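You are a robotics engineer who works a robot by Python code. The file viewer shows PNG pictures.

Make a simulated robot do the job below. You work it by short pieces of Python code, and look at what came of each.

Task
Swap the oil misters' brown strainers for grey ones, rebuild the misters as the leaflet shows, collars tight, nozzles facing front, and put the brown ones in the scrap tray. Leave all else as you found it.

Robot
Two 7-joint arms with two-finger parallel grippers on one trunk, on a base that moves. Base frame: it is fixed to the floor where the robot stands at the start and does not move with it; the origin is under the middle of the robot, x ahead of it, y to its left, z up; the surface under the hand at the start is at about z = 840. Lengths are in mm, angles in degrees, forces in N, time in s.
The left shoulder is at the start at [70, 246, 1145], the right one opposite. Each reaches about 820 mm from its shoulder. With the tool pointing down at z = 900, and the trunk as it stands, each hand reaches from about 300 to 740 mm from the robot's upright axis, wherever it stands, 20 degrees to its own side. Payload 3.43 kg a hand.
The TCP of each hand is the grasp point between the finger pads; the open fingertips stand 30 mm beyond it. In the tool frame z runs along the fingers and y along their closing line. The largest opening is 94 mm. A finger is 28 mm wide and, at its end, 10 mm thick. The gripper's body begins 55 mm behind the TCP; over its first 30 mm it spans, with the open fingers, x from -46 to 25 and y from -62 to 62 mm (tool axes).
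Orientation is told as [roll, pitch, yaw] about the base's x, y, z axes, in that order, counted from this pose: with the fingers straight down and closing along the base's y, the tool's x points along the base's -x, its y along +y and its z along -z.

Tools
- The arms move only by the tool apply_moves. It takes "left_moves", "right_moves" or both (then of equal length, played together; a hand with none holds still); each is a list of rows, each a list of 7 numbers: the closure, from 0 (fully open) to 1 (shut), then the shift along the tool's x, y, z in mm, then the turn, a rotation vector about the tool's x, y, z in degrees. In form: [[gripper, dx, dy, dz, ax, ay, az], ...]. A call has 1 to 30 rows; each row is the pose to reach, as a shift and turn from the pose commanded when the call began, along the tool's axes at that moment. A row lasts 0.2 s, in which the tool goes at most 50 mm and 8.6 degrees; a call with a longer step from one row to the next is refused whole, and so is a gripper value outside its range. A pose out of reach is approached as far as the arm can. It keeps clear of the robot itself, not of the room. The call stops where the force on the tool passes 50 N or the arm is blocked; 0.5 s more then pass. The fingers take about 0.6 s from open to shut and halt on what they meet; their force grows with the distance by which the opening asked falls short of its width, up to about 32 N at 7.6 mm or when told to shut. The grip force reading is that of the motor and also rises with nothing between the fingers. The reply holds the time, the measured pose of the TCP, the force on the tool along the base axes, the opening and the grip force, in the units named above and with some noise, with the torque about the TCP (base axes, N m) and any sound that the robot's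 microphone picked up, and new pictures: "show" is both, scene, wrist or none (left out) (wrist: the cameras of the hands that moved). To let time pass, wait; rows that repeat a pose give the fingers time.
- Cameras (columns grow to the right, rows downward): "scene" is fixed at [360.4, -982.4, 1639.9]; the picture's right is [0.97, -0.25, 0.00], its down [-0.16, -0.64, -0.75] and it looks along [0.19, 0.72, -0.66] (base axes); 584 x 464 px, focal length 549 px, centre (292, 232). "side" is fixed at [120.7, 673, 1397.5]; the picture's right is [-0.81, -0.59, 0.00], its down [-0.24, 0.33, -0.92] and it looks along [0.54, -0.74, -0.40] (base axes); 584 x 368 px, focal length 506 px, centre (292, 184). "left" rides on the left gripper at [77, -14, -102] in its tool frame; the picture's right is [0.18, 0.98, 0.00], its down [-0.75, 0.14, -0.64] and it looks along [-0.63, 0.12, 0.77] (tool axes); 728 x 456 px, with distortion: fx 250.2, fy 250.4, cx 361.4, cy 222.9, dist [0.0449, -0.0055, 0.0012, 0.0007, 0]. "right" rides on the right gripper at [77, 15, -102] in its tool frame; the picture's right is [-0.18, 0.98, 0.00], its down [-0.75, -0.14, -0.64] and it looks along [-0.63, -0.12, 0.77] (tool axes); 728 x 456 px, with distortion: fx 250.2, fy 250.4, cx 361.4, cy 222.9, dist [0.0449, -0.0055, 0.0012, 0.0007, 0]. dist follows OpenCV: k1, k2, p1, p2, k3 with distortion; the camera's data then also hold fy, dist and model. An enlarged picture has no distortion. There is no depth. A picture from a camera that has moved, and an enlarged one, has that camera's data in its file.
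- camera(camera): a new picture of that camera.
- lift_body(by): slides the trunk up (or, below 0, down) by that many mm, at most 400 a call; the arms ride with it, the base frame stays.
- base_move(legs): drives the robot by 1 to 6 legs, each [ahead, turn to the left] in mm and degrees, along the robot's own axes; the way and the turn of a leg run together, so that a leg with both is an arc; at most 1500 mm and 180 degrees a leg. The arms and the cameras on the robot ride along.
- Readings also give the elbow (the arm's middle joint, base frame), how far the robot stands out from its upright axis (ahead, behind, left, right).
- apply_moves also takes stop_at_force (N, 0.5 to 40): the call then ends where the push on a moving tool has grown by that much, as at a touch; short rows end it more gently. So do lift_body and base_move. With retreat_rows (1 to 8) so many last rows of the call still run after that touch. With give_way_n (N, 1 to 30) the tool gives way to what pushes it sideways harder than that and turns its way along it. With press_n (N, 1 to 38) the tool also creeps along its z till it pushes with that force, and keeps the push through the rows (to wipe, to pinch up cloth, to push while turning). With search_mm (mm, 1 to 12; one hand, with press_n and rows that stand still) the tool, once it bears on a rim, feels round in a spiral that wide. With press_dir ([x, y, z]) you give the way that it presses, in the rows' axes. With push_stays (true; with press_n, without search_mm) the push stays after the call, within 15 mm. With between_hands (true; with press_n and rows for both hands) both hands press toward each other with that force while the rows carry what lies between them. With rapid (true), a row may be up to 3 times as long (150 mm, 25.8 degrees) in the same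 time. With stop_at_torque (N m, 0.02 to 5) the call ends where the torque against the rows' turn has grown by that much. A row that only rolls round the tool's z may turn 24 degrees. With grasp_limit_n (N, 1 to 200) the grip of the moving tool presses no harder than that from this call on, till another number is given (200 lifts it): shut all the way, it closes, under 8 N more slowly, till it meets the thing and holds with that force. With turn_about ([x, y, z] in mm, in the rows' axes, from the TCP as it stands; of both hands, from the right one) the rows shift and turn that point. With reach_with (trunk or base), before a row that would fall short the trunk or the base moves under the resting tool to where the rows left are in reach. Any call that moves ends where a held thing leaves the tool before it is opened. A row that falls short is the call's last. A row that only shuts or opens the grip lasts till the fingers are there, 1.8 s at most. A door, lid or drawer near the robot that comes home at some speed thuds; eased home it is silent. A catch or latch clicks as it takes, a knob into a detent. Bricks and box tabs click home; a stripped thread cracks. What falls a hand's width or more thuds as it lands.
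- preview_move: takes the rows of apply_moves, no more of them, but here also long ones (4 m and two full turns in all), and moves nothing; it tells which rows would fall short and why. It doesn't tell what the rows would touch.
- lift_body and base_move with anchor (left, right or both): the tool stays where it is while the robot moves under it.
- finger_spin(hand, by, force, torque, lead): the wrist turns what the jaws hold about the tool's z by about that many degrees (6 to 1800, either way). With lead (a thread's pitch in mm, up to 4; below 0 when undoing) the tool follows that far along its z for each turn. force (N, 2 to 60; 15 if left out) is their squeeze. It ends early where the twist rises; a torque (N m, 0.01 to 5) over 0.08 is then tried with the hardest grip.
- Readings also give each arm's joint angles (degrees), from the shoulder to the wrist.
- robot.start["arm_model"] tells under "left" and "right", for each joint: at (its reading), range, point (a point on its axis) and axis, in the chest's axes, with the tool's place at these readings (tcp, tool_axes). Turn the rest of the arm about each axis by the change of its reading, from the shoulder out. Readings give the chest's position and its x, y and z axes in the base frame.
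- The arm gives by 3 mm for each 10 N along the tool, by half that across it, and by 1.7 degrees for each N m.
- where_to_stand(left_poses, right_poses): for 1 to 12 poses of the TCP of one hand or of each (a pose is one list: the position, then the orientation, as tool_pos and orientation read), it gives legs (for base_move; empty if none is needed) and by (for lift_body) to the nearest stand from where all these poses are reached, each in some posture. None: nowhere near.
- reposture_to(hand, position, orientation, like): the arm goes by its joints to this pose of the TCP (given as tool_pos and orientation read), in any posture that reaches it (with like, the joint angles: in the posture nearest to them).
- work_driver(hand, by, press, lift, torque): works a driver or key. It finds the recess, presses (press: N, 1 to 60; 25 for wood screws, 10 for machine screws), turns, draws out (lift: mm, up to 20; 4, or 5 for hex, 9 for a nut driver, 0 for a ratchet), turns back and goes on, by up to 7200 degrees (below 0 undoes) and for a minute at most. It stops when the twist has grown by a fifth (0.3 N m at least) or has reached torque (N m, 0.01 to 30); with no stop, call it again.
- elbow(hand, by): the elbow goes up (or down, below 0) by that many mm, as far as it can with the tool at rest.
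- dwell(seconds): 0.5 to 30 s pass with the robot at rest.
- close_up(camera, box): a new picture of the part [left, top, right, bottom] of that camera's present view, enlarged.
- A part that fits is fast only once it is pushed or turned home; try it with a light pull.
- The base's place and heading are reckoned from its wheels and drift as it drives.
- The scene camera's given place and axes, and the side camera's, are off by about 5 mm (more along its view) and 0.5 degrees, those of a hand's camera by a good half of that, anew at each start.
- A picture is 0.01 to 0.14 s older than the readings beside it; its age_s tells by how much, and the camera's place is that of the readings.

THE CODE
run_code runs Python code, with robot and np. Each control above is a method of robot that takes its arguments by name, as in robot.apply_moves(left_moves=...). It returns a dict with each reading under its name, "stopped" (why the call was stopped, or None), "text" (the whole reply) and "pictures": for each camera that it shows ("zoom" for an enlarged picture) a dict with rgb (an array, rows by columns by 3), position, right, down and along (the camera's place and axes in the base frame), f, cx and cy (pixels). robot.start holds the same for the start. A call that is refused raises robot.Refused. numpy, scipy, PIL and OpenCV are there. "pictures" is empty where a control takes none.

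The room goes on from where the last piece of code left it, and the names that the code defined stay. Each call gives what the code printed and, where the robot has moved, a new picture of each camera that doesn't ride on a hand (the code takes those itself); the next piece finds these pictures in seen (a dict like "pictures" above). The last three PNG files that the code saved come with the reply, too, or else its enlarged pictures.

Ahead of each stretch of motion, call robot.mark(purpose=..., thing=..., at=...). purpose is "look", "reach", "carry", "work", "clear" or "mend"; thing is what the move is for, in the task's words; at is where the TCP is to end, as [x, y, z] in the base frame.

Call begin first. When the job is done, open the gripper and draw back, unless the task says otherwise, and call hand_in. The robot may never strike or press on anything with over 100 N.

Request:
begin()

```text
The code runs in /workdir/runs/start0.
time_s: 0.0
left_tool_pos: [561.4, 174.4, 1160.6]
left_orientation: [0.0, 0.0, -0.1]
left_force: [-0.2, -0.1, 0.0]
left_ft_torque: [-0.01, 0.01, -0.01]
left_finger_gap: 93.8
left_finger_force: 0.1
left_joint angles: [148.6, 9.2, 24.2, 73.3, 9.4, -96.9, 49.7]
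left_elbow: [244.1, 280.1, 1373.6]
right_tool_pos: [381.1, -188.8, 1136.0]
right_orientation: [0.1, -0.1, 0.0]
right_force: [1.2, -0.8, 0.4]
right_ft_torque: [0.03, 0.01, 0.01]
right_finger_gap: 94.0
right_finger_force: 0.1
right_joint angles: [164.4, 43.7, 41.3, 120.5, -13.5, -97.6, 80.0]
right_elbow: [149.7, -431.0, 1352.8]
trunk travel left (down, up): [-725.0, 115.0]
robot x, y, heading: [5.1, 0.1, 0.0]
stands out: [621.0, 272.0, 350.0, 509.0]
chest position: [0.4, 0.0, 1145.2]
chest axes: [[1.0, 0.0, -0.0001], [0.0, 1.0, 0.0], [0.0001, 0.0, 1.0]]
at 0 s; pictures: scene, side
```

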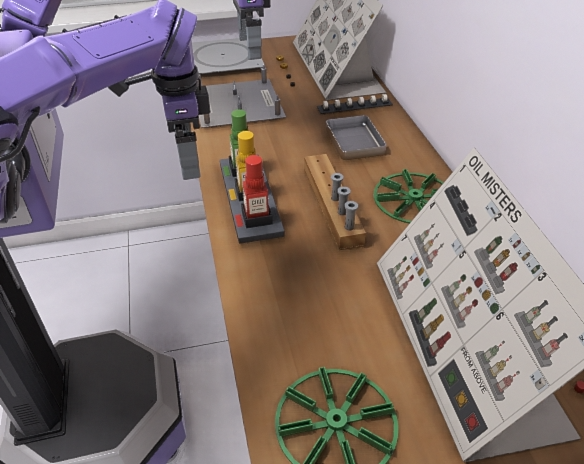

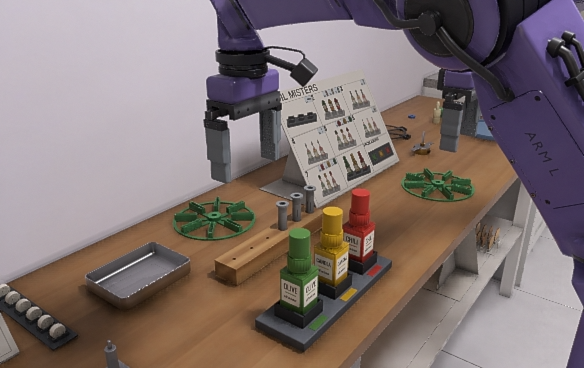

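```python
from PIL import Image
import cv2, os
def save(p,name,scale=1):
    im=Image.fromarray(p['rgb'] if isinstance(p,dict) else p)
    if scale!=1: im=im.resize((int(im.width*scale),int(im.height*scale)),Image.LANCZOS)
    im.save(name)
print(robot.start.keys())
r=robot.close_up(camera='scene',box=[370,140,584,464]); print(r['text']); save(r['pictures']['zoom'],'a.png')
r=robot.close_up(camera='side',box=[270,70,410,210]); save(r['pictures']['zoom'],'b.png')
r=robot.close_up(camera='side',box=[200,170,410,360]); save(r['pictures']['zoom'],'c.png')
print({k:(v if k!='rgb' else v.shape) for k,v in r['pictures']['zoom'].items()})
```

```text
dict_keys(['stopped', 'text', 'time_s', 'left_tool_pos', 'left_orientation', 'left_force', 'left_ft_torque', 'left_finger_gap', 'left_finger_force', 'left_joint angles', 'left_elbow', 'right_tool_pos', 'right_orientation', 'right_force', 'right_ft_torque', 'right_finger_gap', 'right_finger_force', 'right_joint angles', 'right_elbow', 'trunk travel left (down, up)', 'robot x, y, heading', 'stands out', 'chest position', 'chest axes', 'pictures', 'arm_model'])
1.43 times; it has an f, cx and cy of its own
{'position': array([ 120.7,  673. , 1397.5]), 'right': array([-0.81  , -0.5864,  0.    ]), 'down': array([-0.2356,  0.3254, -0.9157]), 'along': array([ 0.537 , -0.7418, -0.4018]), 'f': 979.1, 'cx': 266.8, 'cy': 27.1, 'age_s': 0.054, 'rgb': (368, 584, 3)}
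at 0 s; pictures: a.png, b.png, c.png
```

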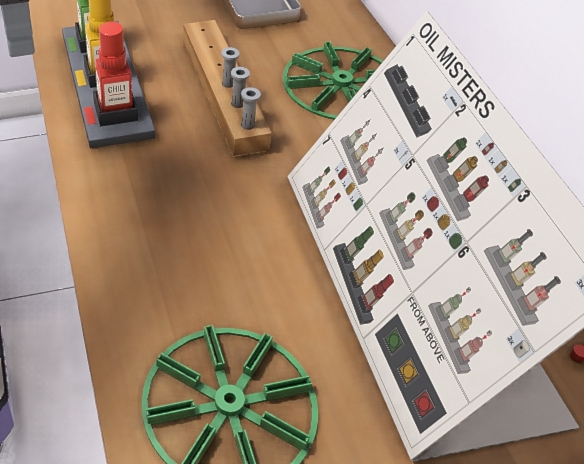

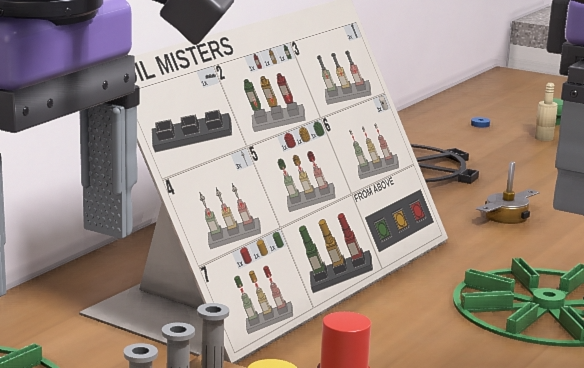

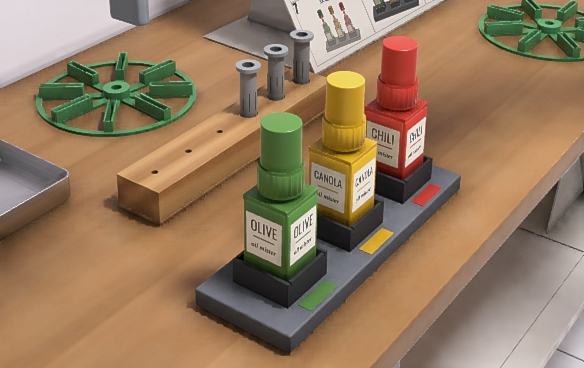

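```python
def zoom(cam,box,name=None,scale=1):
    r=robot.close_up(camera=cam,box=box); p=r['pictures']['zoom']
    if name: save(p,name,scale)
    return p
def tile(ps,name,cols=2,scale=1):
    ims=[p['rgb'] if isinstance(p,dict) else p for p in ps]
    h=max(i.shape[0] for i in ims); w=max(i.shape[1] for i in ims)
    rows=(len(ims)+cols-1)//cols
    out=np.zeros((h*rows,w*cols,3),np.uint8)
    for k,i in enumerate(ims):
        out[(k//cols)*h:(k//cols)*h+i.shape[0],(k%cols)*w:(k%cols)*w+i.shape[1]]=i
    save(out,name,scale)
tile([zoom('scene',b) for b in ([430,170,527,247],[465,215,562,292],[487,285,584,362],[390,205,487,282])],'a.png')
tile([zoom('scene',b) for b in ([425,258,522,335],[460,330,557,407],[370,240,467,317],[385,290,482,367])],'b.png')
tile([zoom('scene',b) for b in ([415,355,512,440],[205,100,315,245],[295,150,392,250],[305,100,402,177])],'c.png')
```

```text
at 0 s; pictures: a.png, b.png, c.png
```

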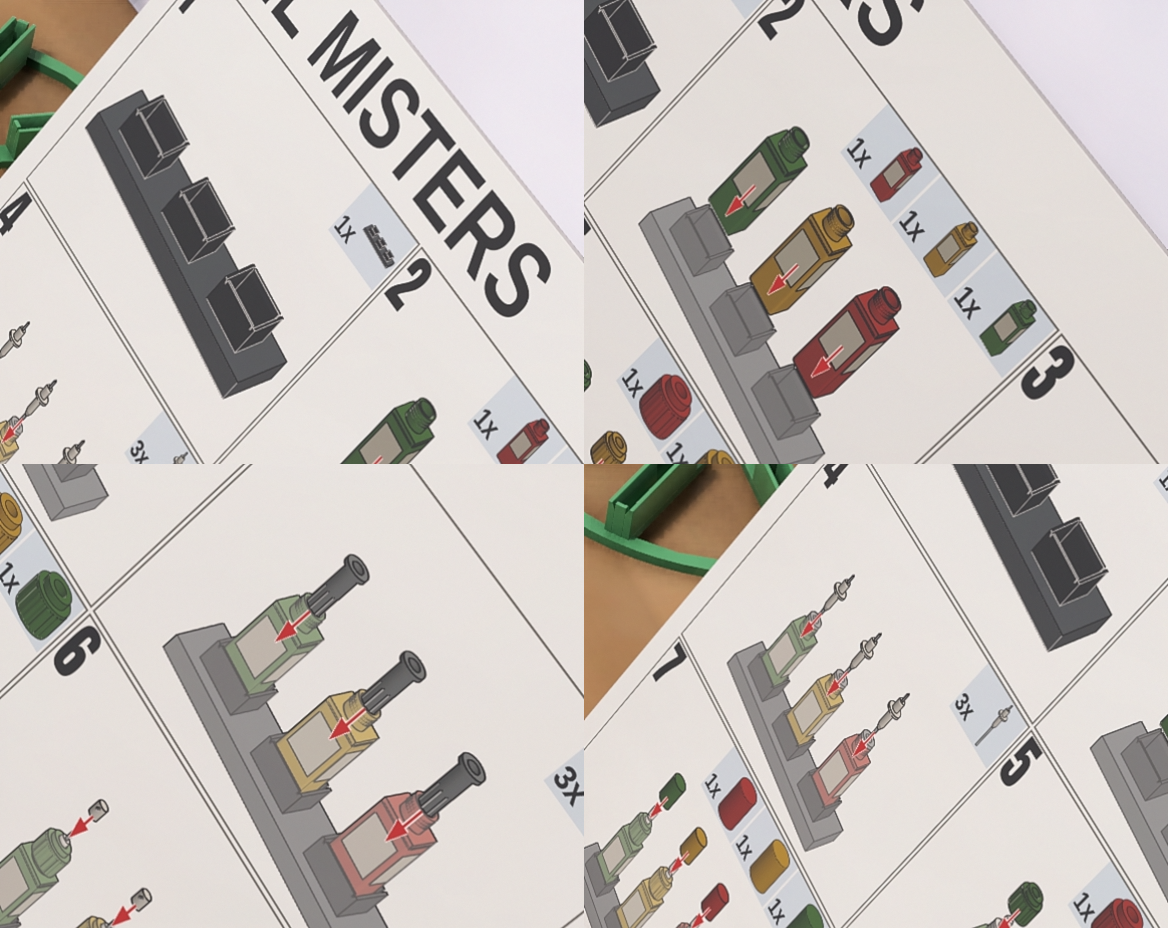

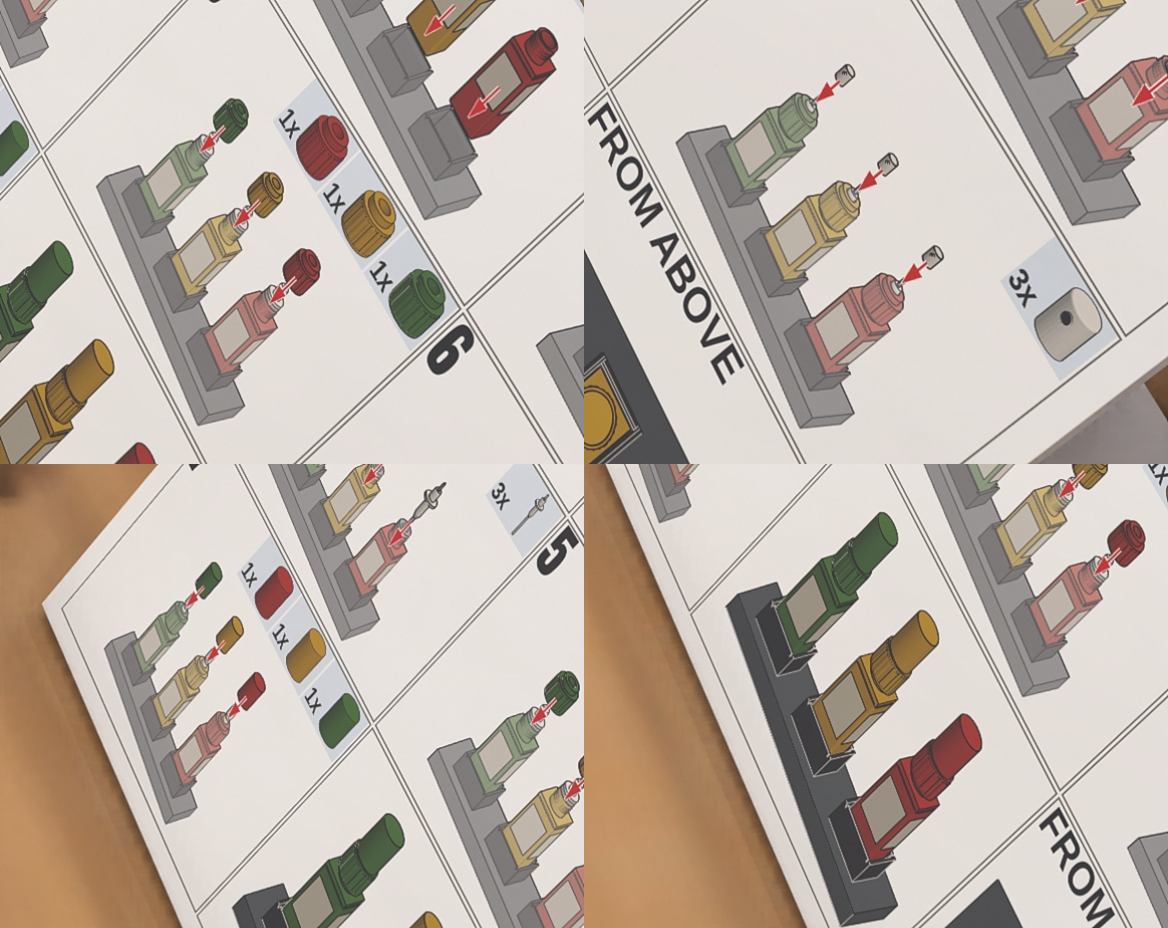

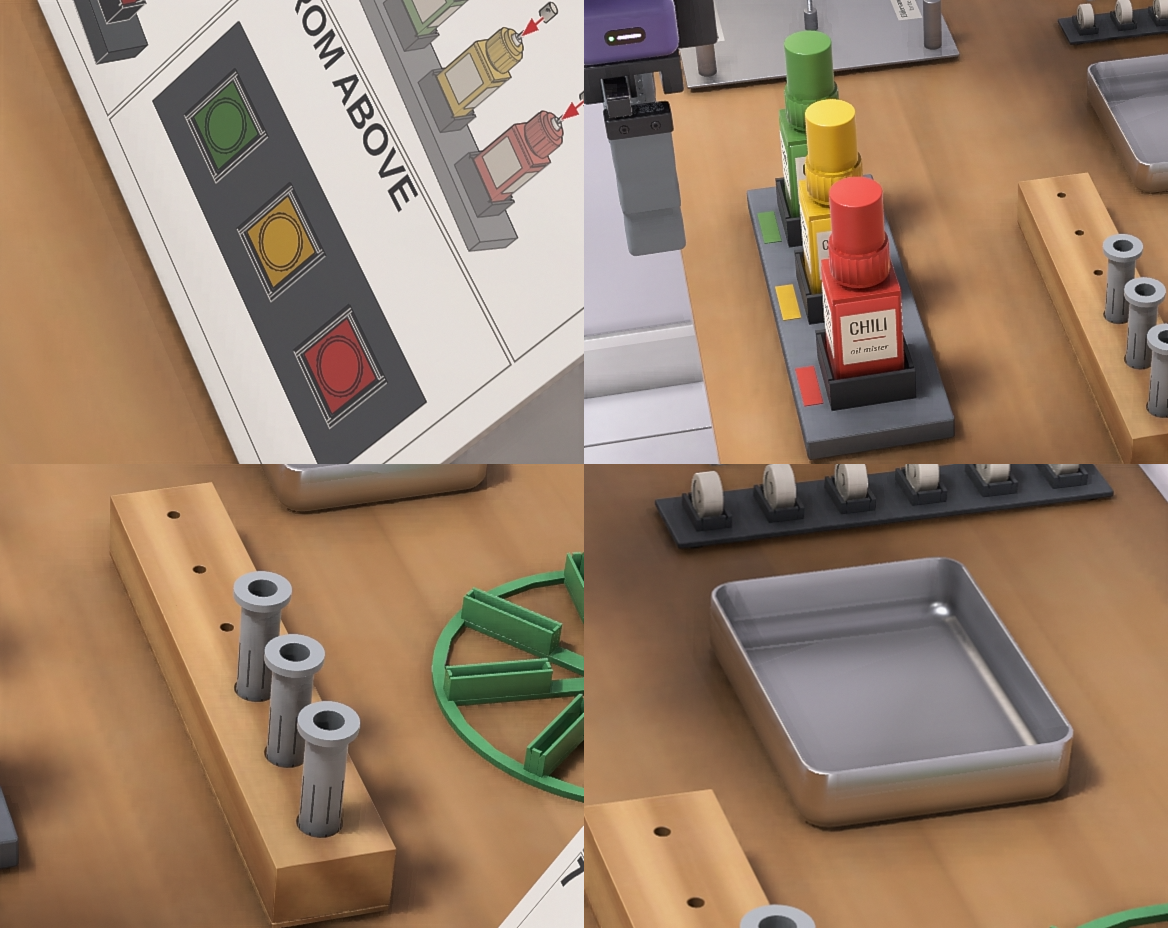

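```python
L=robot.camera(camera='left'); R=robot.camera(camera='right')
pL0=L['pictures']['left']; pR0=R['pictures']['right']
save(pL0,'a.png',1.5); save(pR0,'b.png',1.5)
for p in (pL0,pR0): print({k:(v if k!='rgb' else v.shape) for k,v in p.items()})
print(robot.start['arm_model'])
print(L['text'])
```

```text
{'position': array([ 483. ,  159.6, 1261.4]), 'right': array([-1.828e-01,  9.832e-01,  5.000e-04]), 'down': array([0.7532, 0.1397, 0.6428]), 'along': array([ 0.6319,  0.1179, -0.7661]), 'f': 250.2, 'cx': 361.4, 'cy': 222.9, 'fy': 250.4, 'dist': array([ 0.0449, -0.0055,  0.0012,  0.0007,  0.    ]), 'model': 'radial', 'age_s': 0.036, 'rgb': (456, 728, 3)}
{'position': array([ 301.7, -172.8, 1236.7]), 'right': array([0.1824, 0.9832, 0.0013]), 'down': array([ 0.7538, -0.1406,  0.6419]), 'along': array([ 0.6314, -0.1162, -0.7667]), 'f': 250.2, 'cx': 361.4, 'cy': 222.9, 'fy': 250.4, 'dist': array([ 0.0449, -0.0055,  0.0012,  0.0007,  0.    ]), 'model': 'radial', 'age_s': 0.042, 'rgb': (456, 728, 3)}
{'left': {'at': [148.6, 9.19, 24.22, 73.35, 9.4, -96.88, 49.72], 'range': [[-66.0, 170.0], [-23.0, 147.0], [-147.0, 147.0], [2.0, 144.0], [-164.0, 164.0], [-164.0, 164.0], [-172.0, 172.0]], 'point': [[69.9, 177.1, 0.1], [69.9, 246.3, 0.1], [114.5, 260.2, 73.3], [242.8, 280.6, 231.6], [349.6, 251.9, 242.0], [560.2, 174.1, 205.6], [560.2, 174.1, 150.6]], 'axis': [[0.0, -1.0, 0.0], [-0.8536, 0.0, 0.5209], [-0.5142, -0.1598, -0.8426], [0.2743, 0.9003, -0.3381], [-0.9259, 0.3422, 0.1601], [-0.6607, -0.5599, 0.5], [-0.0003, 0.0, 1.0]], 'slides': [False, False, False, False, False, False, False], 'tcp': [560.3, 174.1, 15.6], 'tool_axes': [[-1.0, -0.0001, -0.0003], [-0.0001, 1.0, 0.0], [0.0003, 0.0, -1.0]]}, 'right': {'at': [164.45, 43.69, 41.25, 120.48, -13.48, -97.64, 80.01], 'range':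 [[-66.0, 170.0], [-23.0, 147.0], [-147.0, 147.0], [2.0, 144.0], [-164.0, 164.0], [-164.0, 164.0], [-172.0, 172.0]], 'point': [[69.9, -177.0, 0.1], [69.9, -246.2, 0.1], [86.7, -306.2, 60.6], [151.1, -432.1, 208.8], [236.3, -361.1, 214.3], [379.9, -188.0, 180.4], [379.9, -187.9, 125.4]], 'axis': [[0.0, -1.0, 0.0], [0.9634, 0.0, -0.268], [0.1938, -0.6907, 0.6967], [-0.496, 0.5437, 0.677], [0.6312, 0.7612, -0.1489], [0.8537, -0.1484, -0.4991], [0.0014, 0.001, -1.0]], 'slides': [False, False, False, False, False, False, False], 'tcp': [380.1, -187.8, -9.6], 'tool_axes': [[-1.0, -0.0015, -0.0014], [-0.0015, 1.0, 0.001], [0.0014, 0.001, -1.0]]}}
taken
at 0 s; pictures: a.png, b.png
```

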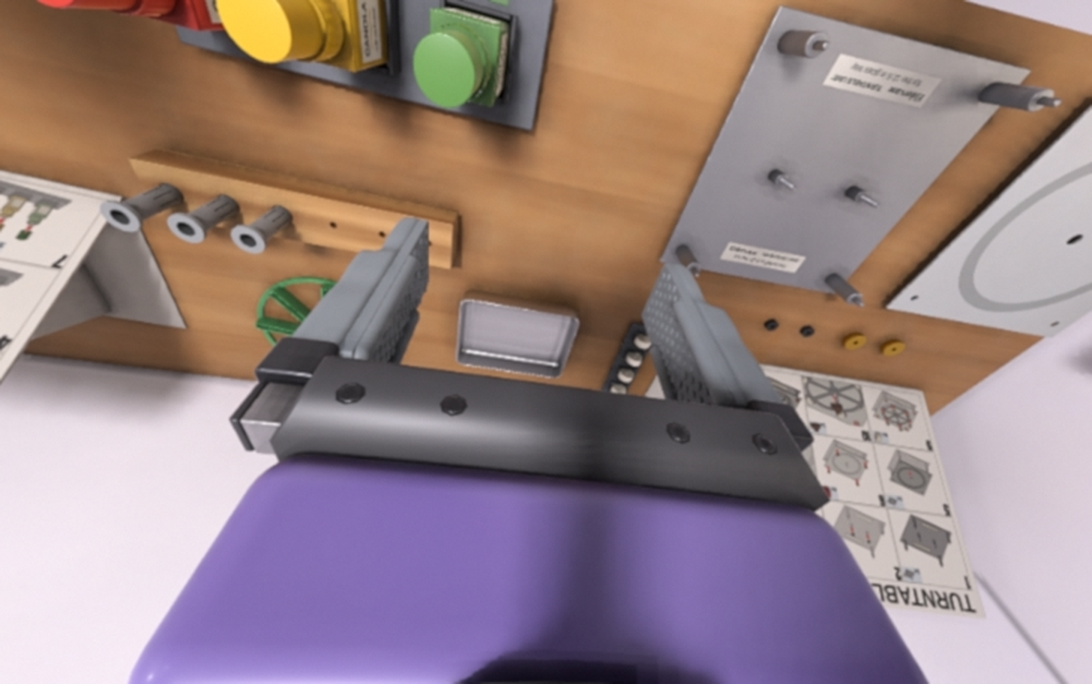

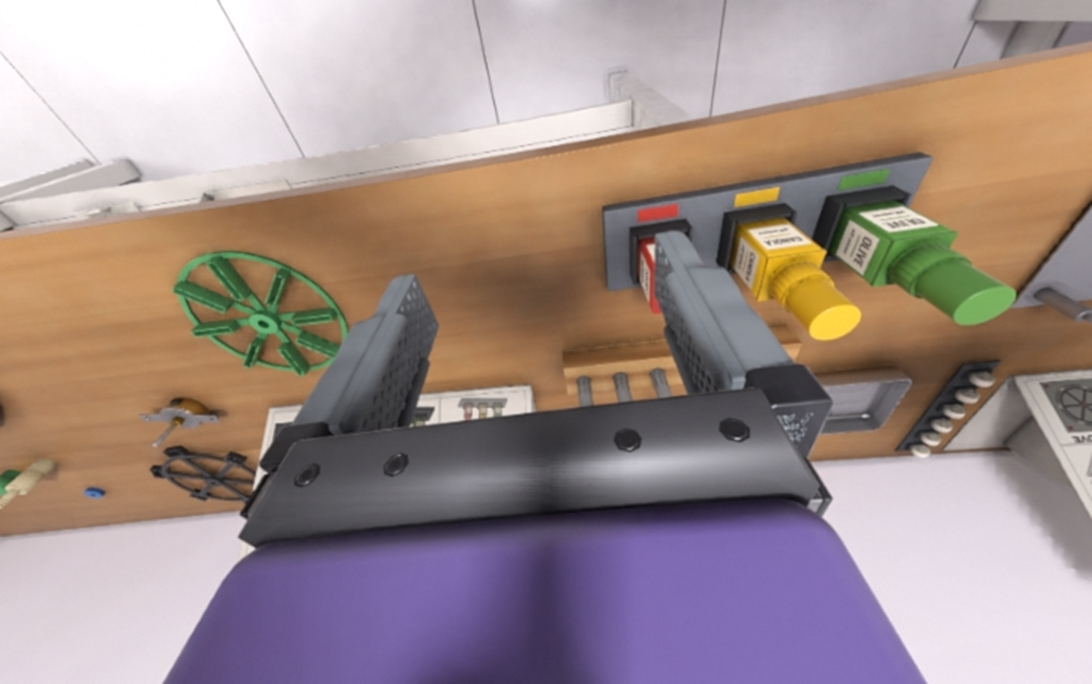

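```python
def ray(p,u,v):
    if 'dist' in p and p.get('dist') is not None and np.any(np.array(p['dist'])!=0):
        K=np.array([[p['f'],0,p['cx']],[0,p.get('fy',p['f']),p['cy']],[0,0,1]])
        x,y=cv2.undistortPoints(np.array([[[u,v]]],float),K,np.array(p['dist'],float))[0,0]
    else:
        x=(u-p['cx'])/p['f']; y=(v-p['cy'])/p.get('fy',p['f'])
    d=np.array(p['along'])+x*np.array(p['right'])+y*np.array(p['down'])
    return np.array(p['position'],float),d/np.linalg.norm(d)
def proj(p,X):
    X=np.atleast_2d(np.array(X,float))-np.array(p['position'])
    z=X@p['along']; x=X@p['right']/z; y=X@p['down']/z
    if 'dist' in p and p.get('dist') is not None:
        k1,k2,p1,p2,k3=p['dist']; r2=x*x+y*y; c=1+k1*r2+k2*r2*r2+k3*r2**3
        x,y=x*c+2*p1*x*y+p2*(r2+2*x*x), y*c+p1*(r2+2*y*y)+2*p2*x*y
    return np.c_[p['f']*x+p['cx'],p.get('fy',p['f'])*y+p['cy']]
def onz(p,u,v,z):
    o,d=ray(p,u,v); return o+d*(z-o[2])/d[2]
def tri(obs):
    A=np.zeros((3,3)); b=np.zeros(3); rs=[]
    for p,u,v in obs:
        o,d=ray(p,u,v); M=np.eye(3)-np.outer(d,d); A+=M; b+=M@o; rs.append((o,M))
    X=np.linalg.solve(A,b)
    return X,[round(float(np.linalg.norm(M@(X-o))),1) for o,M in rs]
np.set_printoptions(precision=2,suppress=True,linewidth=160)
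Z={}
Z['sc1']=zoom('scene',[205,100,315,250],'a.png',2)
Z['sd1']=zoom('side',[240,180,410,360],'b.png',2)
Z['r1']=zoom('right',[390,85,690,235],'c.png',1.5)
for k in Z: print(k,{a:(v if a!='rgb' else v.shape) for a,v in Z[k].items()})
```

```text
sc1 {'position': array([ 360.4, -982.4, 1639.9]), 'right': array([ 0.97, -0.25,  0.  ]), 'down': array([-0.16, -0.64, -0.75]), 'along': array([ 0.19,  0.72, -0.66]), 'f': 1697.7, 'cx': 391.0, 'cy': 408.3, 'age_s': 0.023, 'rgb': (464, 584, 3)}
sd1 {'position': array([ 120.7,  673. , 1397.5]), 'right': array([-0.81, -0.59,  0.  ]), 'down': array([-0.24,  0.33, -0.92]), 'along': array([ 0.54, -0.74, -0.4 ]), 'f': 1033.5, 'cx': 224.5, 'cy': 8.2, 'age_s': 0.054, 'rgb': (368, 584, 3)}
r1 {'position': array([ 301.7, -172.8, 1236.7]), 'right': array([0.18, 0.98, 0.  ]), 'down': array([ 0.75, -0.14,  0.64]), 'along': array([ 0.63, -0.12, -0.77]), 'f': 645.6, 'cx': -72.9, 'cy': 386.8, 'age_s': 0.042, 'rgb': (453, 728, 3)}
at 0 s; pictures: a.png, b.png, c.png
```

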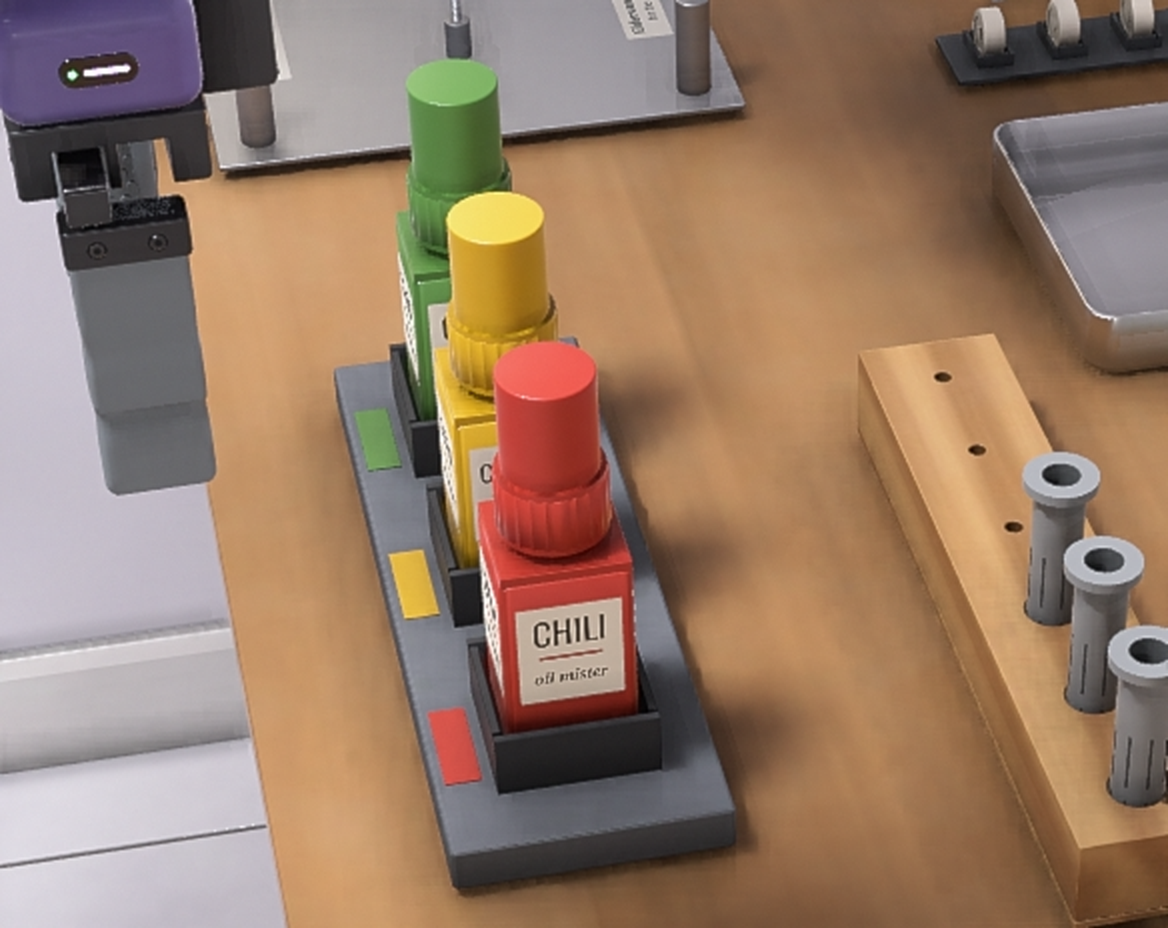

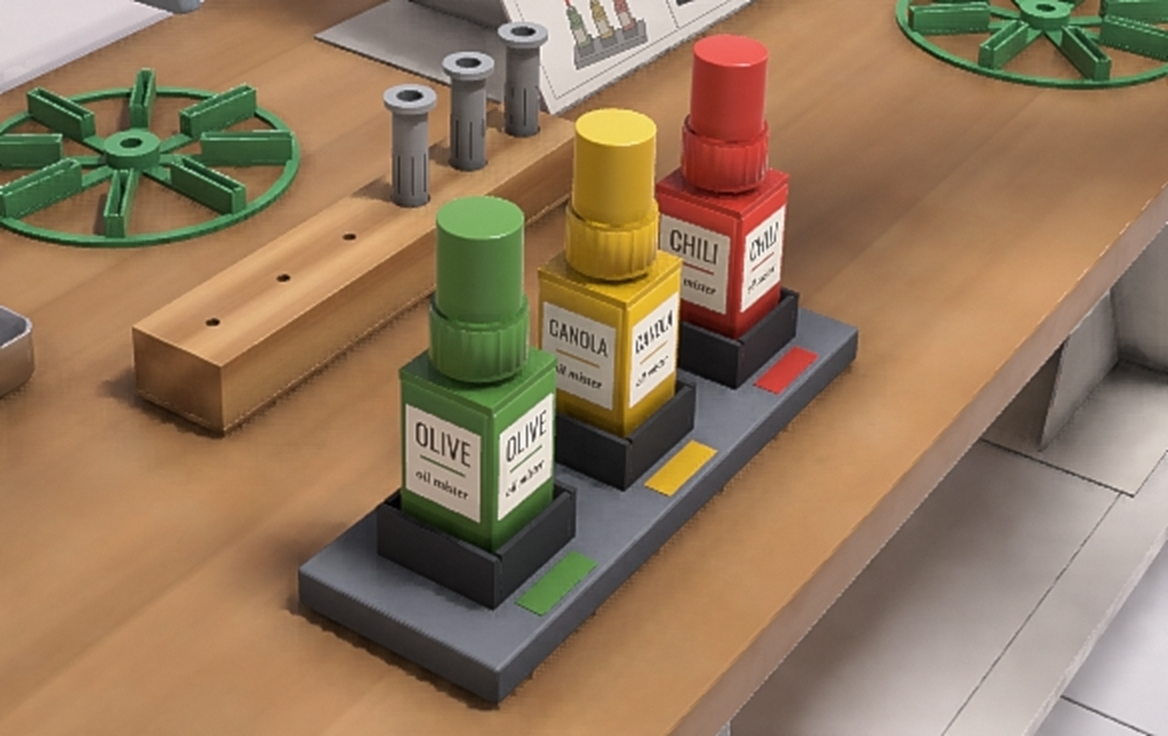

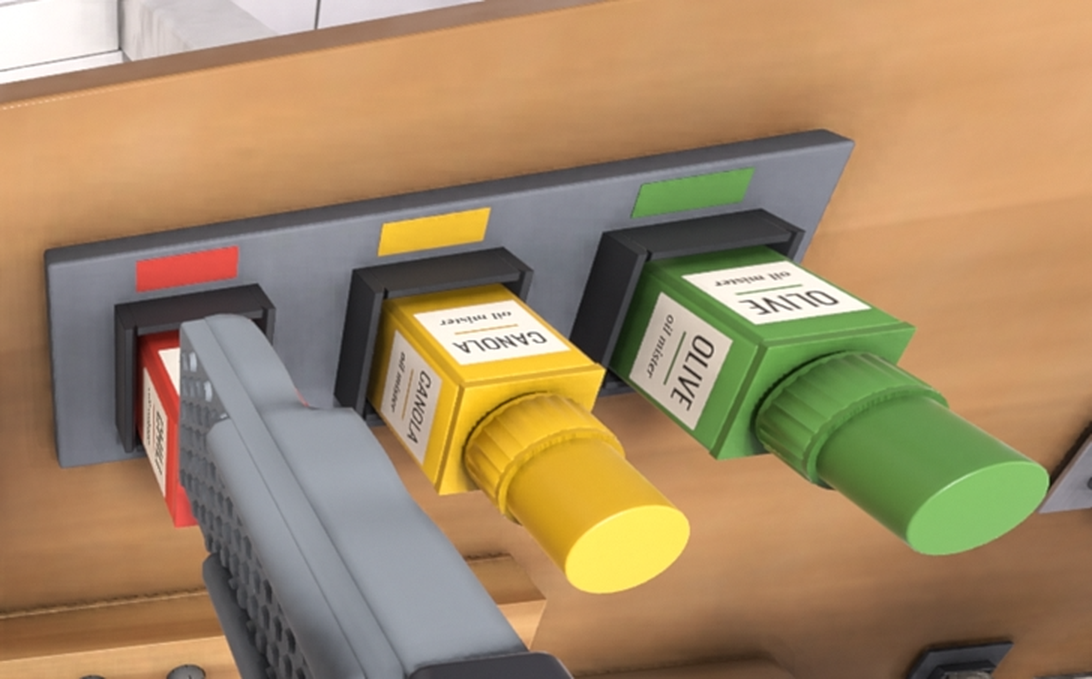

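```python
Z['l1']=zoom('left',[50,0,400,200],'a.png',1.6)
Z['sc2']=zoom('scene',[290,105,400,255],'b.png',2)
Z['sd2']=zoom('side',[75,175,325,315],'c.png',2)
```

```text
at 0 s; pictures: a.png, b.png, c.png
```

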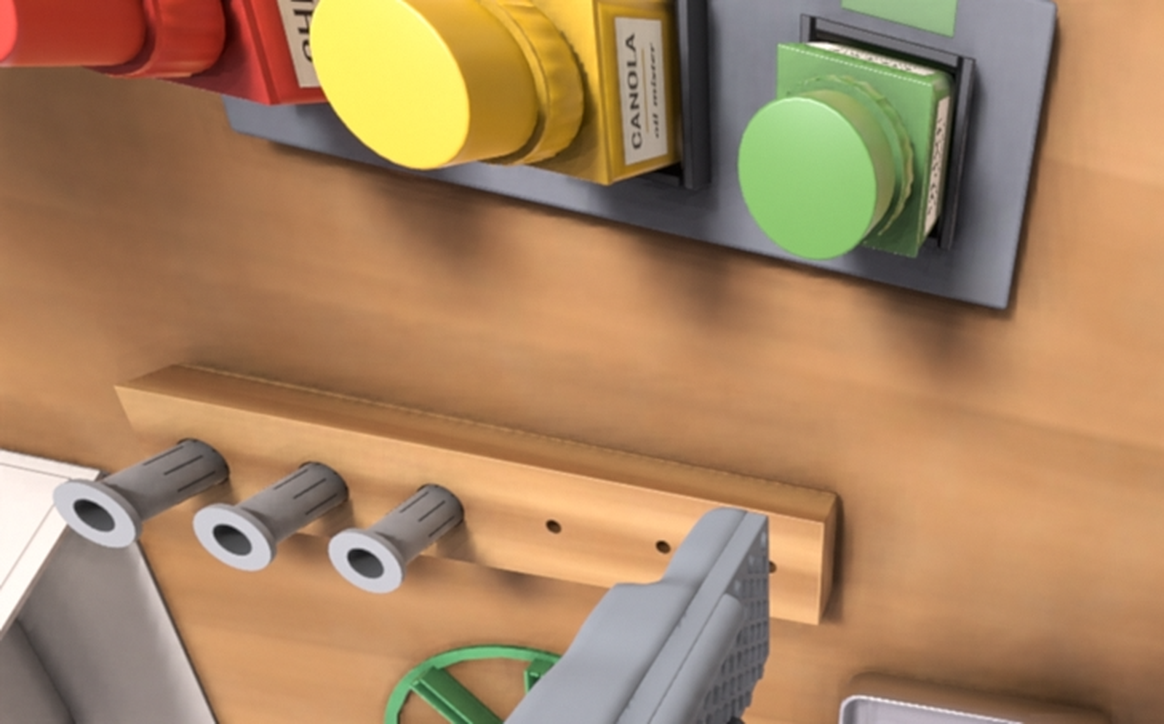

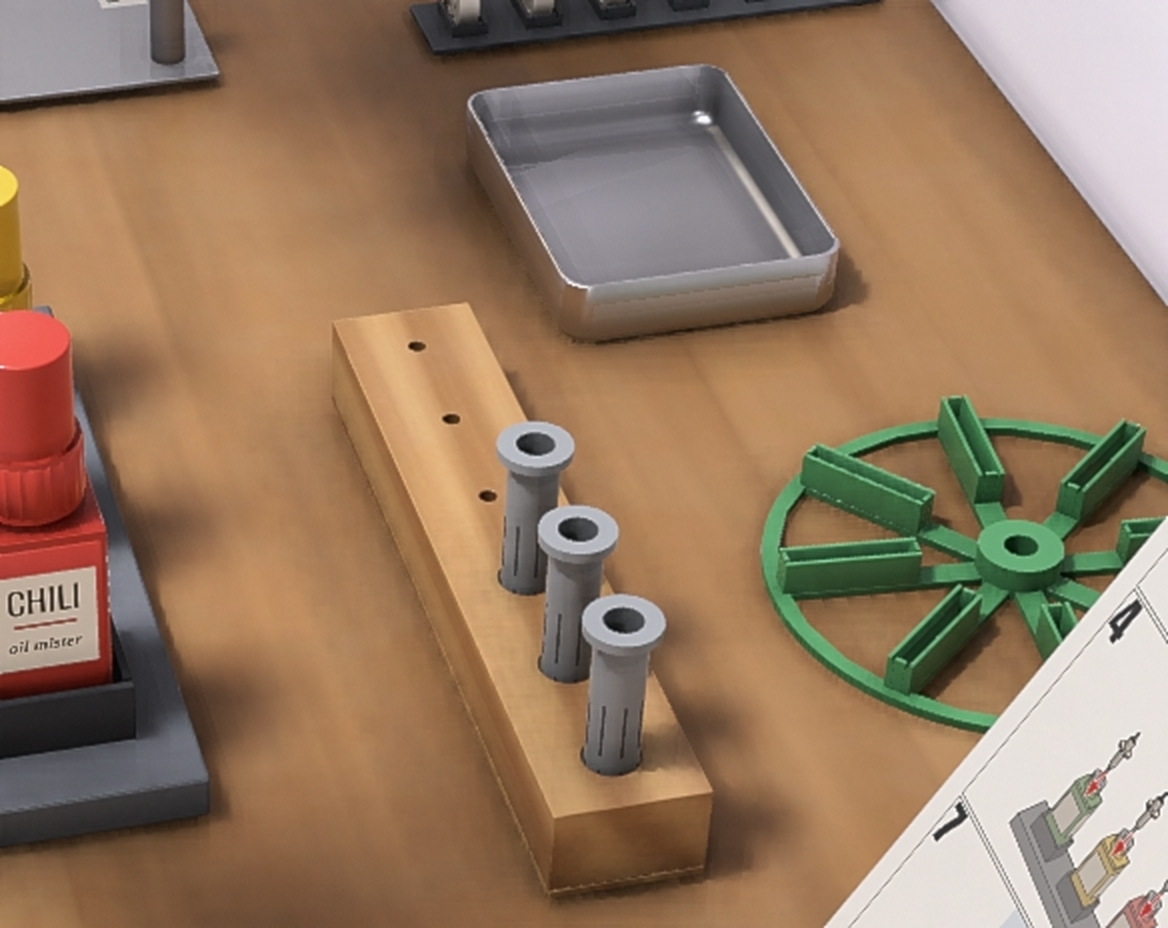

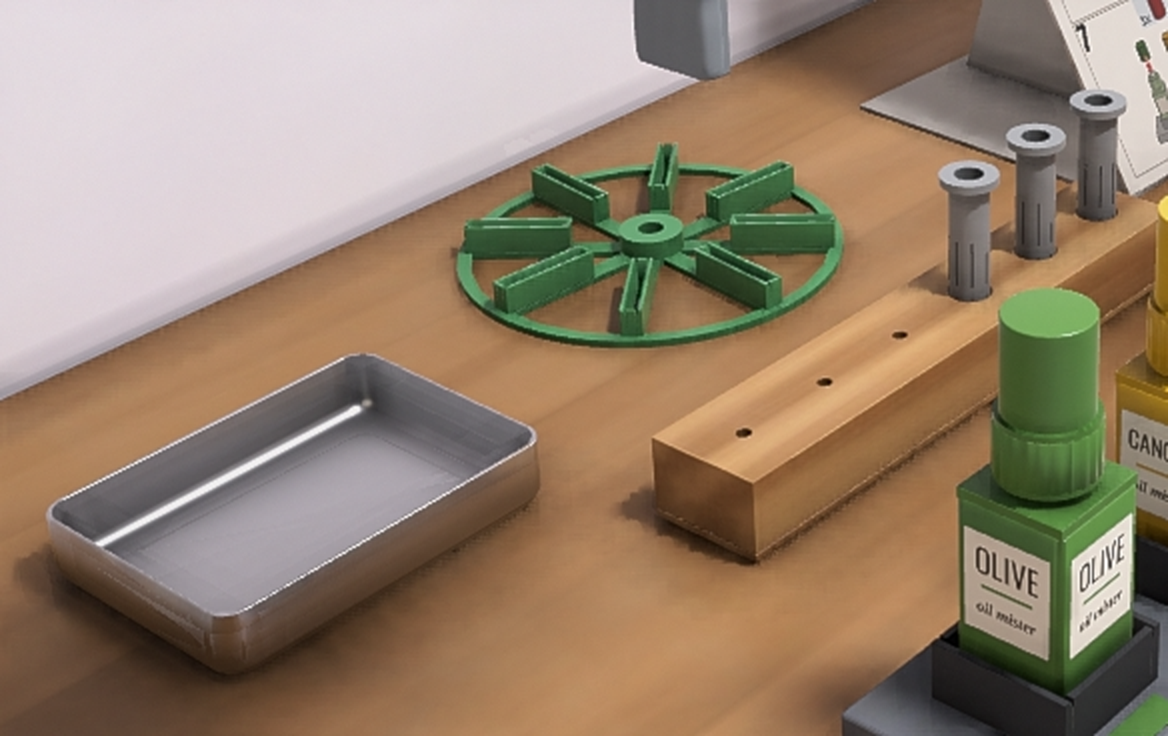

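```python
from scipy.spatial.transform import Rotation as Rot
from scipy.optimize import least_squares
S={'sc1':2,'sd1':2,'r1':1.5,'l1':1.6,'sc2':2,'sd2':2}
camof={'sc1':'scene','sd1':'side','r1':'right','l1':'left','sc2':'scene','sd2':'side'}
F={
'capG':{'sc1':(452,83),'sd1':(480,217),'r1':(977,507),'l1':(808,177),'sd2':(1049,313)},
'capY':{'sc1':(495.5,218),'sd1':(616,128),'r1':(627,548),'l1':(388,76)},
'capR':{'sc1':(546,370),'sd1':(730,51)},
'g_nl':{'sc1':(356,412),'sd1':(541,615),'r1':(755,167)},
'g_fl':{'sc1':(386,408),'sd1':(517,604),'r1':(745,200),'l1':(953,36)},
'g_fr':{'sc1':(401,466),'sd1':(573,553),'r1':(631,218),'l1':(841,8)},
'g_nr':{'sc1':(368,471),'sd1':(597,565),'r1':(640,185)},
'y_nl':{'sc1':(389,553),'sd1':(668,495),'r1':(490,207)},
'y_fl':{'sc1':(422,549),'sd1':(644,485),'r1':(484,239)},
'y_fr':{'sc1':(439,614),'sd1':(694,441),'r1':(378,256)},
'y_nr':{'sc1':(404,619),'sd1':(717,450),'r1':(382,225)},
'r_nl':{'sc1':(428,712),'sd1':(776,393),'r1':(238,246)},
'r_fl':{'sc1':(463,708),'sd1':(753,384),'r1':(237,277)},
'r_fr':{'sc1':(481,781),'sd1':(796,347),'r1':(136,292)},
'r_nr':{'sc1':(444,786),'sd1':(817,355),'r1':(136,262)},
'h0':{'sc1':(942,377),'sd1':(213,322),'l1':(770,567),'sc2':(416,346),'sd2':(743,433)},
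'h1':{'sc1':(977,450),'sd1':(283,278),'l1':(663,547),'sc2':(451,419),'sd2':(824,382)},
'h2':{'sc1':(1013,527),'sd1':(349,237),'l1':(553,526),'sc2':(487,496),'sd2':(899,335)},
's0':{'sc1':(1061,475),'sd1':(410,96),'l1':(365,561),'sc2':(535,443),'sd2':(969,174)},
's1':{'sc1':(1104,560),'sd1':(468,63),'l1':(232,538),'sc2':(578,529),'sd2':(1036,136)},
's2':{'sd1':(522,32),'l1':(95,513),'sc2':(624,620),'sd2':(1098,100)},
'k_nl':{'sd1':(219,365),'l1':(824,521),'sc2':(333,323),'sd2':(754,482)},
'k_fl':{'sd1':(134,328),'l1':(819,624),'sc2':(467,303),'sd2':(653,438)},
'k_nr':{'l1':(115,386),'sc2':(554,818)},
}
OBS=[]  # (feature, picture, camname, u, v)
for f,o in F.items():
    for k,(u,v) in o.items(): OBS.append((f,Z[k],camof[k],u/S[k],v/S[k]))
CAMS=['scene','side','left','right']
CORR={c:np.zeros(6) for c in CAMS}
def fix(p,c,corr=None):
    d=(corr or CORR)[c]; q=dict(p)
    M=np.c_[p['right'],p['down'],p['along']]
    q['position']=np.array(p['position'])+M@d[:3]
    M2=M@Rot.from_rotvec(np.radians(d[3:])).as_matrix()
    q['right'],q['down'],q['along']=M2.T
    return q
def bundle(OBS,extra=None,sig=0.6):
    names=sorted({o[0] for o in OBS})
    X0=np.array([tri([(fix(o[1],o[2]),o[3],o[4]) for o in OBS if o[0]==n])[0] for n in names])
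    pri={'scene':[4,4,7,.4,.4,.4],'side':[4,4,7,.4,.4,.4],'left':[2,2,3,.25,.25,.25],'right':[2,2,3,.25,.25,.25]}
    def res(x):
        corr={c:x[6*i:6*i+6] for i,c in enumerate(CAMS)}
        P=dict(zip(names,x[24:].reshape(-1,3)))
        r=[];cache={}
        for n,p,c,u,v in OBS:
            if id(p) not in cache: cache[id(p)]=fix(p,c,corr)
            r+=list((proj(cache[id(p)],P[n])[0]-[u,v])/sig)
        for c in CAMS: r+=list(corr[c]/pri[c])
        if extra: r+=list(extra(P,corr))
        return np.array(r)
    s=least_squares(res,np.r_[np.concatenate([CORR[c] for c in CAMS]),X0.ravel()],loss='soft_l1')
    for i,c in enumerate(CAMS): CORR[c]=s.x[6*i:6*i+6]
    return dict(zip(names,s.x[24:].reshape(-1,3))),res(s.x)
def ex(P,corr):
    r=[]
    for grp in (['capG','capY','capR'],['h0','h1','h2','k_nl','k_fl','k_nr'],['s0','s1','s2'],[k for k in P if k[:2] in('g_','y_','r_')]):
        z=np.array([P[k][2] for k in grp]); r+=list((z-z.mean())/0.3)
    return r
P,r=bundle(OBS,ex)
for k,v in P.items(): print(k,v)
print(CORR, np.abs(r).max(), r.std())
```

```text
capG [ 515.7   107.67 1009.31]
capR [ 512.42  -81.95 1009.39]
capY [ 513.79   12.58 1009.48]
g_fl [482.96 128.77 857.41]
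g_fr [482.75  88.63 857.2 ]
g_nl [470.87 128.7  857.36]
g_nr [470.06  88.43 857.12]
h0 [694.12  67.88 877.37]
h1 [693.31  17.78 877.34]
h2 [692.16 -32.15 877.36]
k_fl [721.67  92.03 877.22]
k_nl [666.87  92.45 877.21]
k_nr [ 661.6  -206.08  877.19]
r_fl [479.7  -61.34 857.35]
r_fr [ 478.69 -101.67  857.27]
r_nl [467.15 -61.23 857.38]
r_nr [ 466.14 -101.29  857.3 ]
s0 [691.   -82.04 936.38]
s1 [ 690.18 -131.96  936.37]
s2 [ 689.29 -181.7   936.31]
y_fl [481.21  33.84 857.42]
y_fr [480.65  -6.43 857.39]
y_nl [468.84  33.79 857.42]
y_nr [468.09  -6.54 857.47]
{'scene': array([ 0.17,  9.04,  2.35, -0.13,  0.02, -0.17]), 'side': array([-2.65,  2.61,  5.22,  0.04,  0.18,  0.02]), 'left': array([-1.04,  2.74, -4.57,  0.22, -0.11, -0.28]), 'right': array([ 0.89, -1.64, -1.14,  0.03,  0.15, -0.2 ])} 2.2587976682789366 0.6158053097670889
at 0 s; pictures: none, as the robot has not moved
```

```python
def circ(c,r,n=48):
    a=np.linspace(0,2*np.pi,n+1); return np.c_[c[0]+r*np.cos(a),c[1]+r*np.sin(a),np.full(n+1,c[2])]
def overlay(p,cam,curves,name=None,scale=2,col=(0,255,255)):
    q=fix(p,cam) if cam else p
    im=cv2.resize(p['rgb'],None,fx=scale,fy=scale,interpolation=cv2.INTER_CUBIC).copy()
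    for c in curves:
        uv=proj(q,c)*scale
        if len(uv)==1: cv2.drawMarker(im,tuple(int(round(t)) for t in uv[0]),col,cv2.MARKER_CROSS,10,1)
        else: cv2.polylines(im,[np.round(uv*16).astype(np.int32)],False,col,1,cv2.LINE_AA,4)
    if name: save(im,name)
    return im
def onaxis(p,cam,u,v,xy):
    # closest approach of a ray to the vertical axis at xy: (z, distance)
    o,d=ray(fix(p,cam),u,v); t=((np.array(xy)-o[:2])@d[:2])/(d[:2]@d[:2]); X=o+t*d
    return X[2],np.linalg.norm(X[:2]-xy)
g=P['capG'][:2]
q=fix(Z['sd1'],'side')
print('cap edges',onaxis(Z['sd1'],'side',435.5/2,217/2,g),onaxis(Z['sd1'],'side',524.5/2,217/2,g))
print('collar',onaxis(Z['sd1'],'side',429/2,310/2,g),onaxis(Z['sd1'],'side',529/2,310/2,g),onaxis(Z['sd1'],'side',429/2,358/2,g))
print('strainer',onaxis(Z['sc2'],'scene',583/2,620/2,P['s2'][:2]),onaxis(Z['sc2'],'scene',665/2,620/2,P['s2'][:2]),onaxis(Z['sc2'],'scene',589/2,700/2,P['s2'][:2]),onaxis(Z['sc2'],'scene',645/2,700/2,P['s2'][:2]),onaxis(Z['sc2'],'scene',603/2,620/2,P['s2'][:2]))
print('bottle corners',tri([(q,494/2,408/2),(fix(Z['r1'],'right'),913/1.5,326/1.5)]),tri([(q,555/2,357/2),(fix(Z['r1'],'right'),762/1.5,340/1.5)]))
print('rack bottom',onaxis(Z['sd2'],'side',756/2,558/2,P['k_nl'][:2]),onaxis(Z['sc2'],'scene',551/2,892/2,P['k_nr'][:2]))
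print('tray',[tri([(fix(Z['sd2'],'side'),a/2,b/2),(fix(Z['sc2'],'scene'),c/2,d/2)]) for a,b,c,d in [(225,617,472,96),(52,512,716,67),(360,353,836,250),(536,435,578,286)]])
Z['sd3']=zoom('side',[250,220,350,340])
cv=[circ([*g,1009.4],18),circ([*g,967],18),circ([*g,967],20.5),circ([*g,941],20.5)]
overlay(Z['sd3'],'side',cv,'a.png',2.5)
save(Z['sd3'],'b.png',2.5)
```

```text
cap edges (np.float64(1009.8228451410926), np.float64(16.888470160975494)) (np.float64(1010.1815515144932), np.float64(16.76528907371173))
collar (np.float64(968.9284656597632), np.float64(19.46866319784052)) (np.float64(969.3729458992202), np.float64(19.135567477990453)) (np.float64(947.1176325263586), np.float64(19.53359488546984))
strainer (np.float64(934.9798789087505), np.float64(12.994881896702891)) (np.float64(938.0322279764827), np.float64(13.443103871086077)) (np.float64(901.2028715185436), np.float64(8.757596562252067)) (np.float64(903.4407306171055), np.float64(9.668261109046295)) (np.float64(935.6079346146139), np.float64(6.526216907116311))
bottle corners (array([494.04, 128.94, 944.37]), [0.2, 0.2]) (array([493.64,  85.19, 942.74]), [1.5, 1.5])
rack bottom (np.float64(841.775978051305), np.float64(0.5691404898490883)) (np.float64(843.2142270170281), np.float64(0.9405685960590757))
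tray [(array([775.96, 260.71, 867.12]), [0.4, 0.4]), (array([887.76, 257.5 , 867.31]), [0.8, 0.8]), (array([885.19, 105.95, 867.74]), [0.0, 0.0]), (array([774.14, 107.16, 867.13]), [0.1, 0.1])]
at 0 s; pictures: a.png, b.png
```

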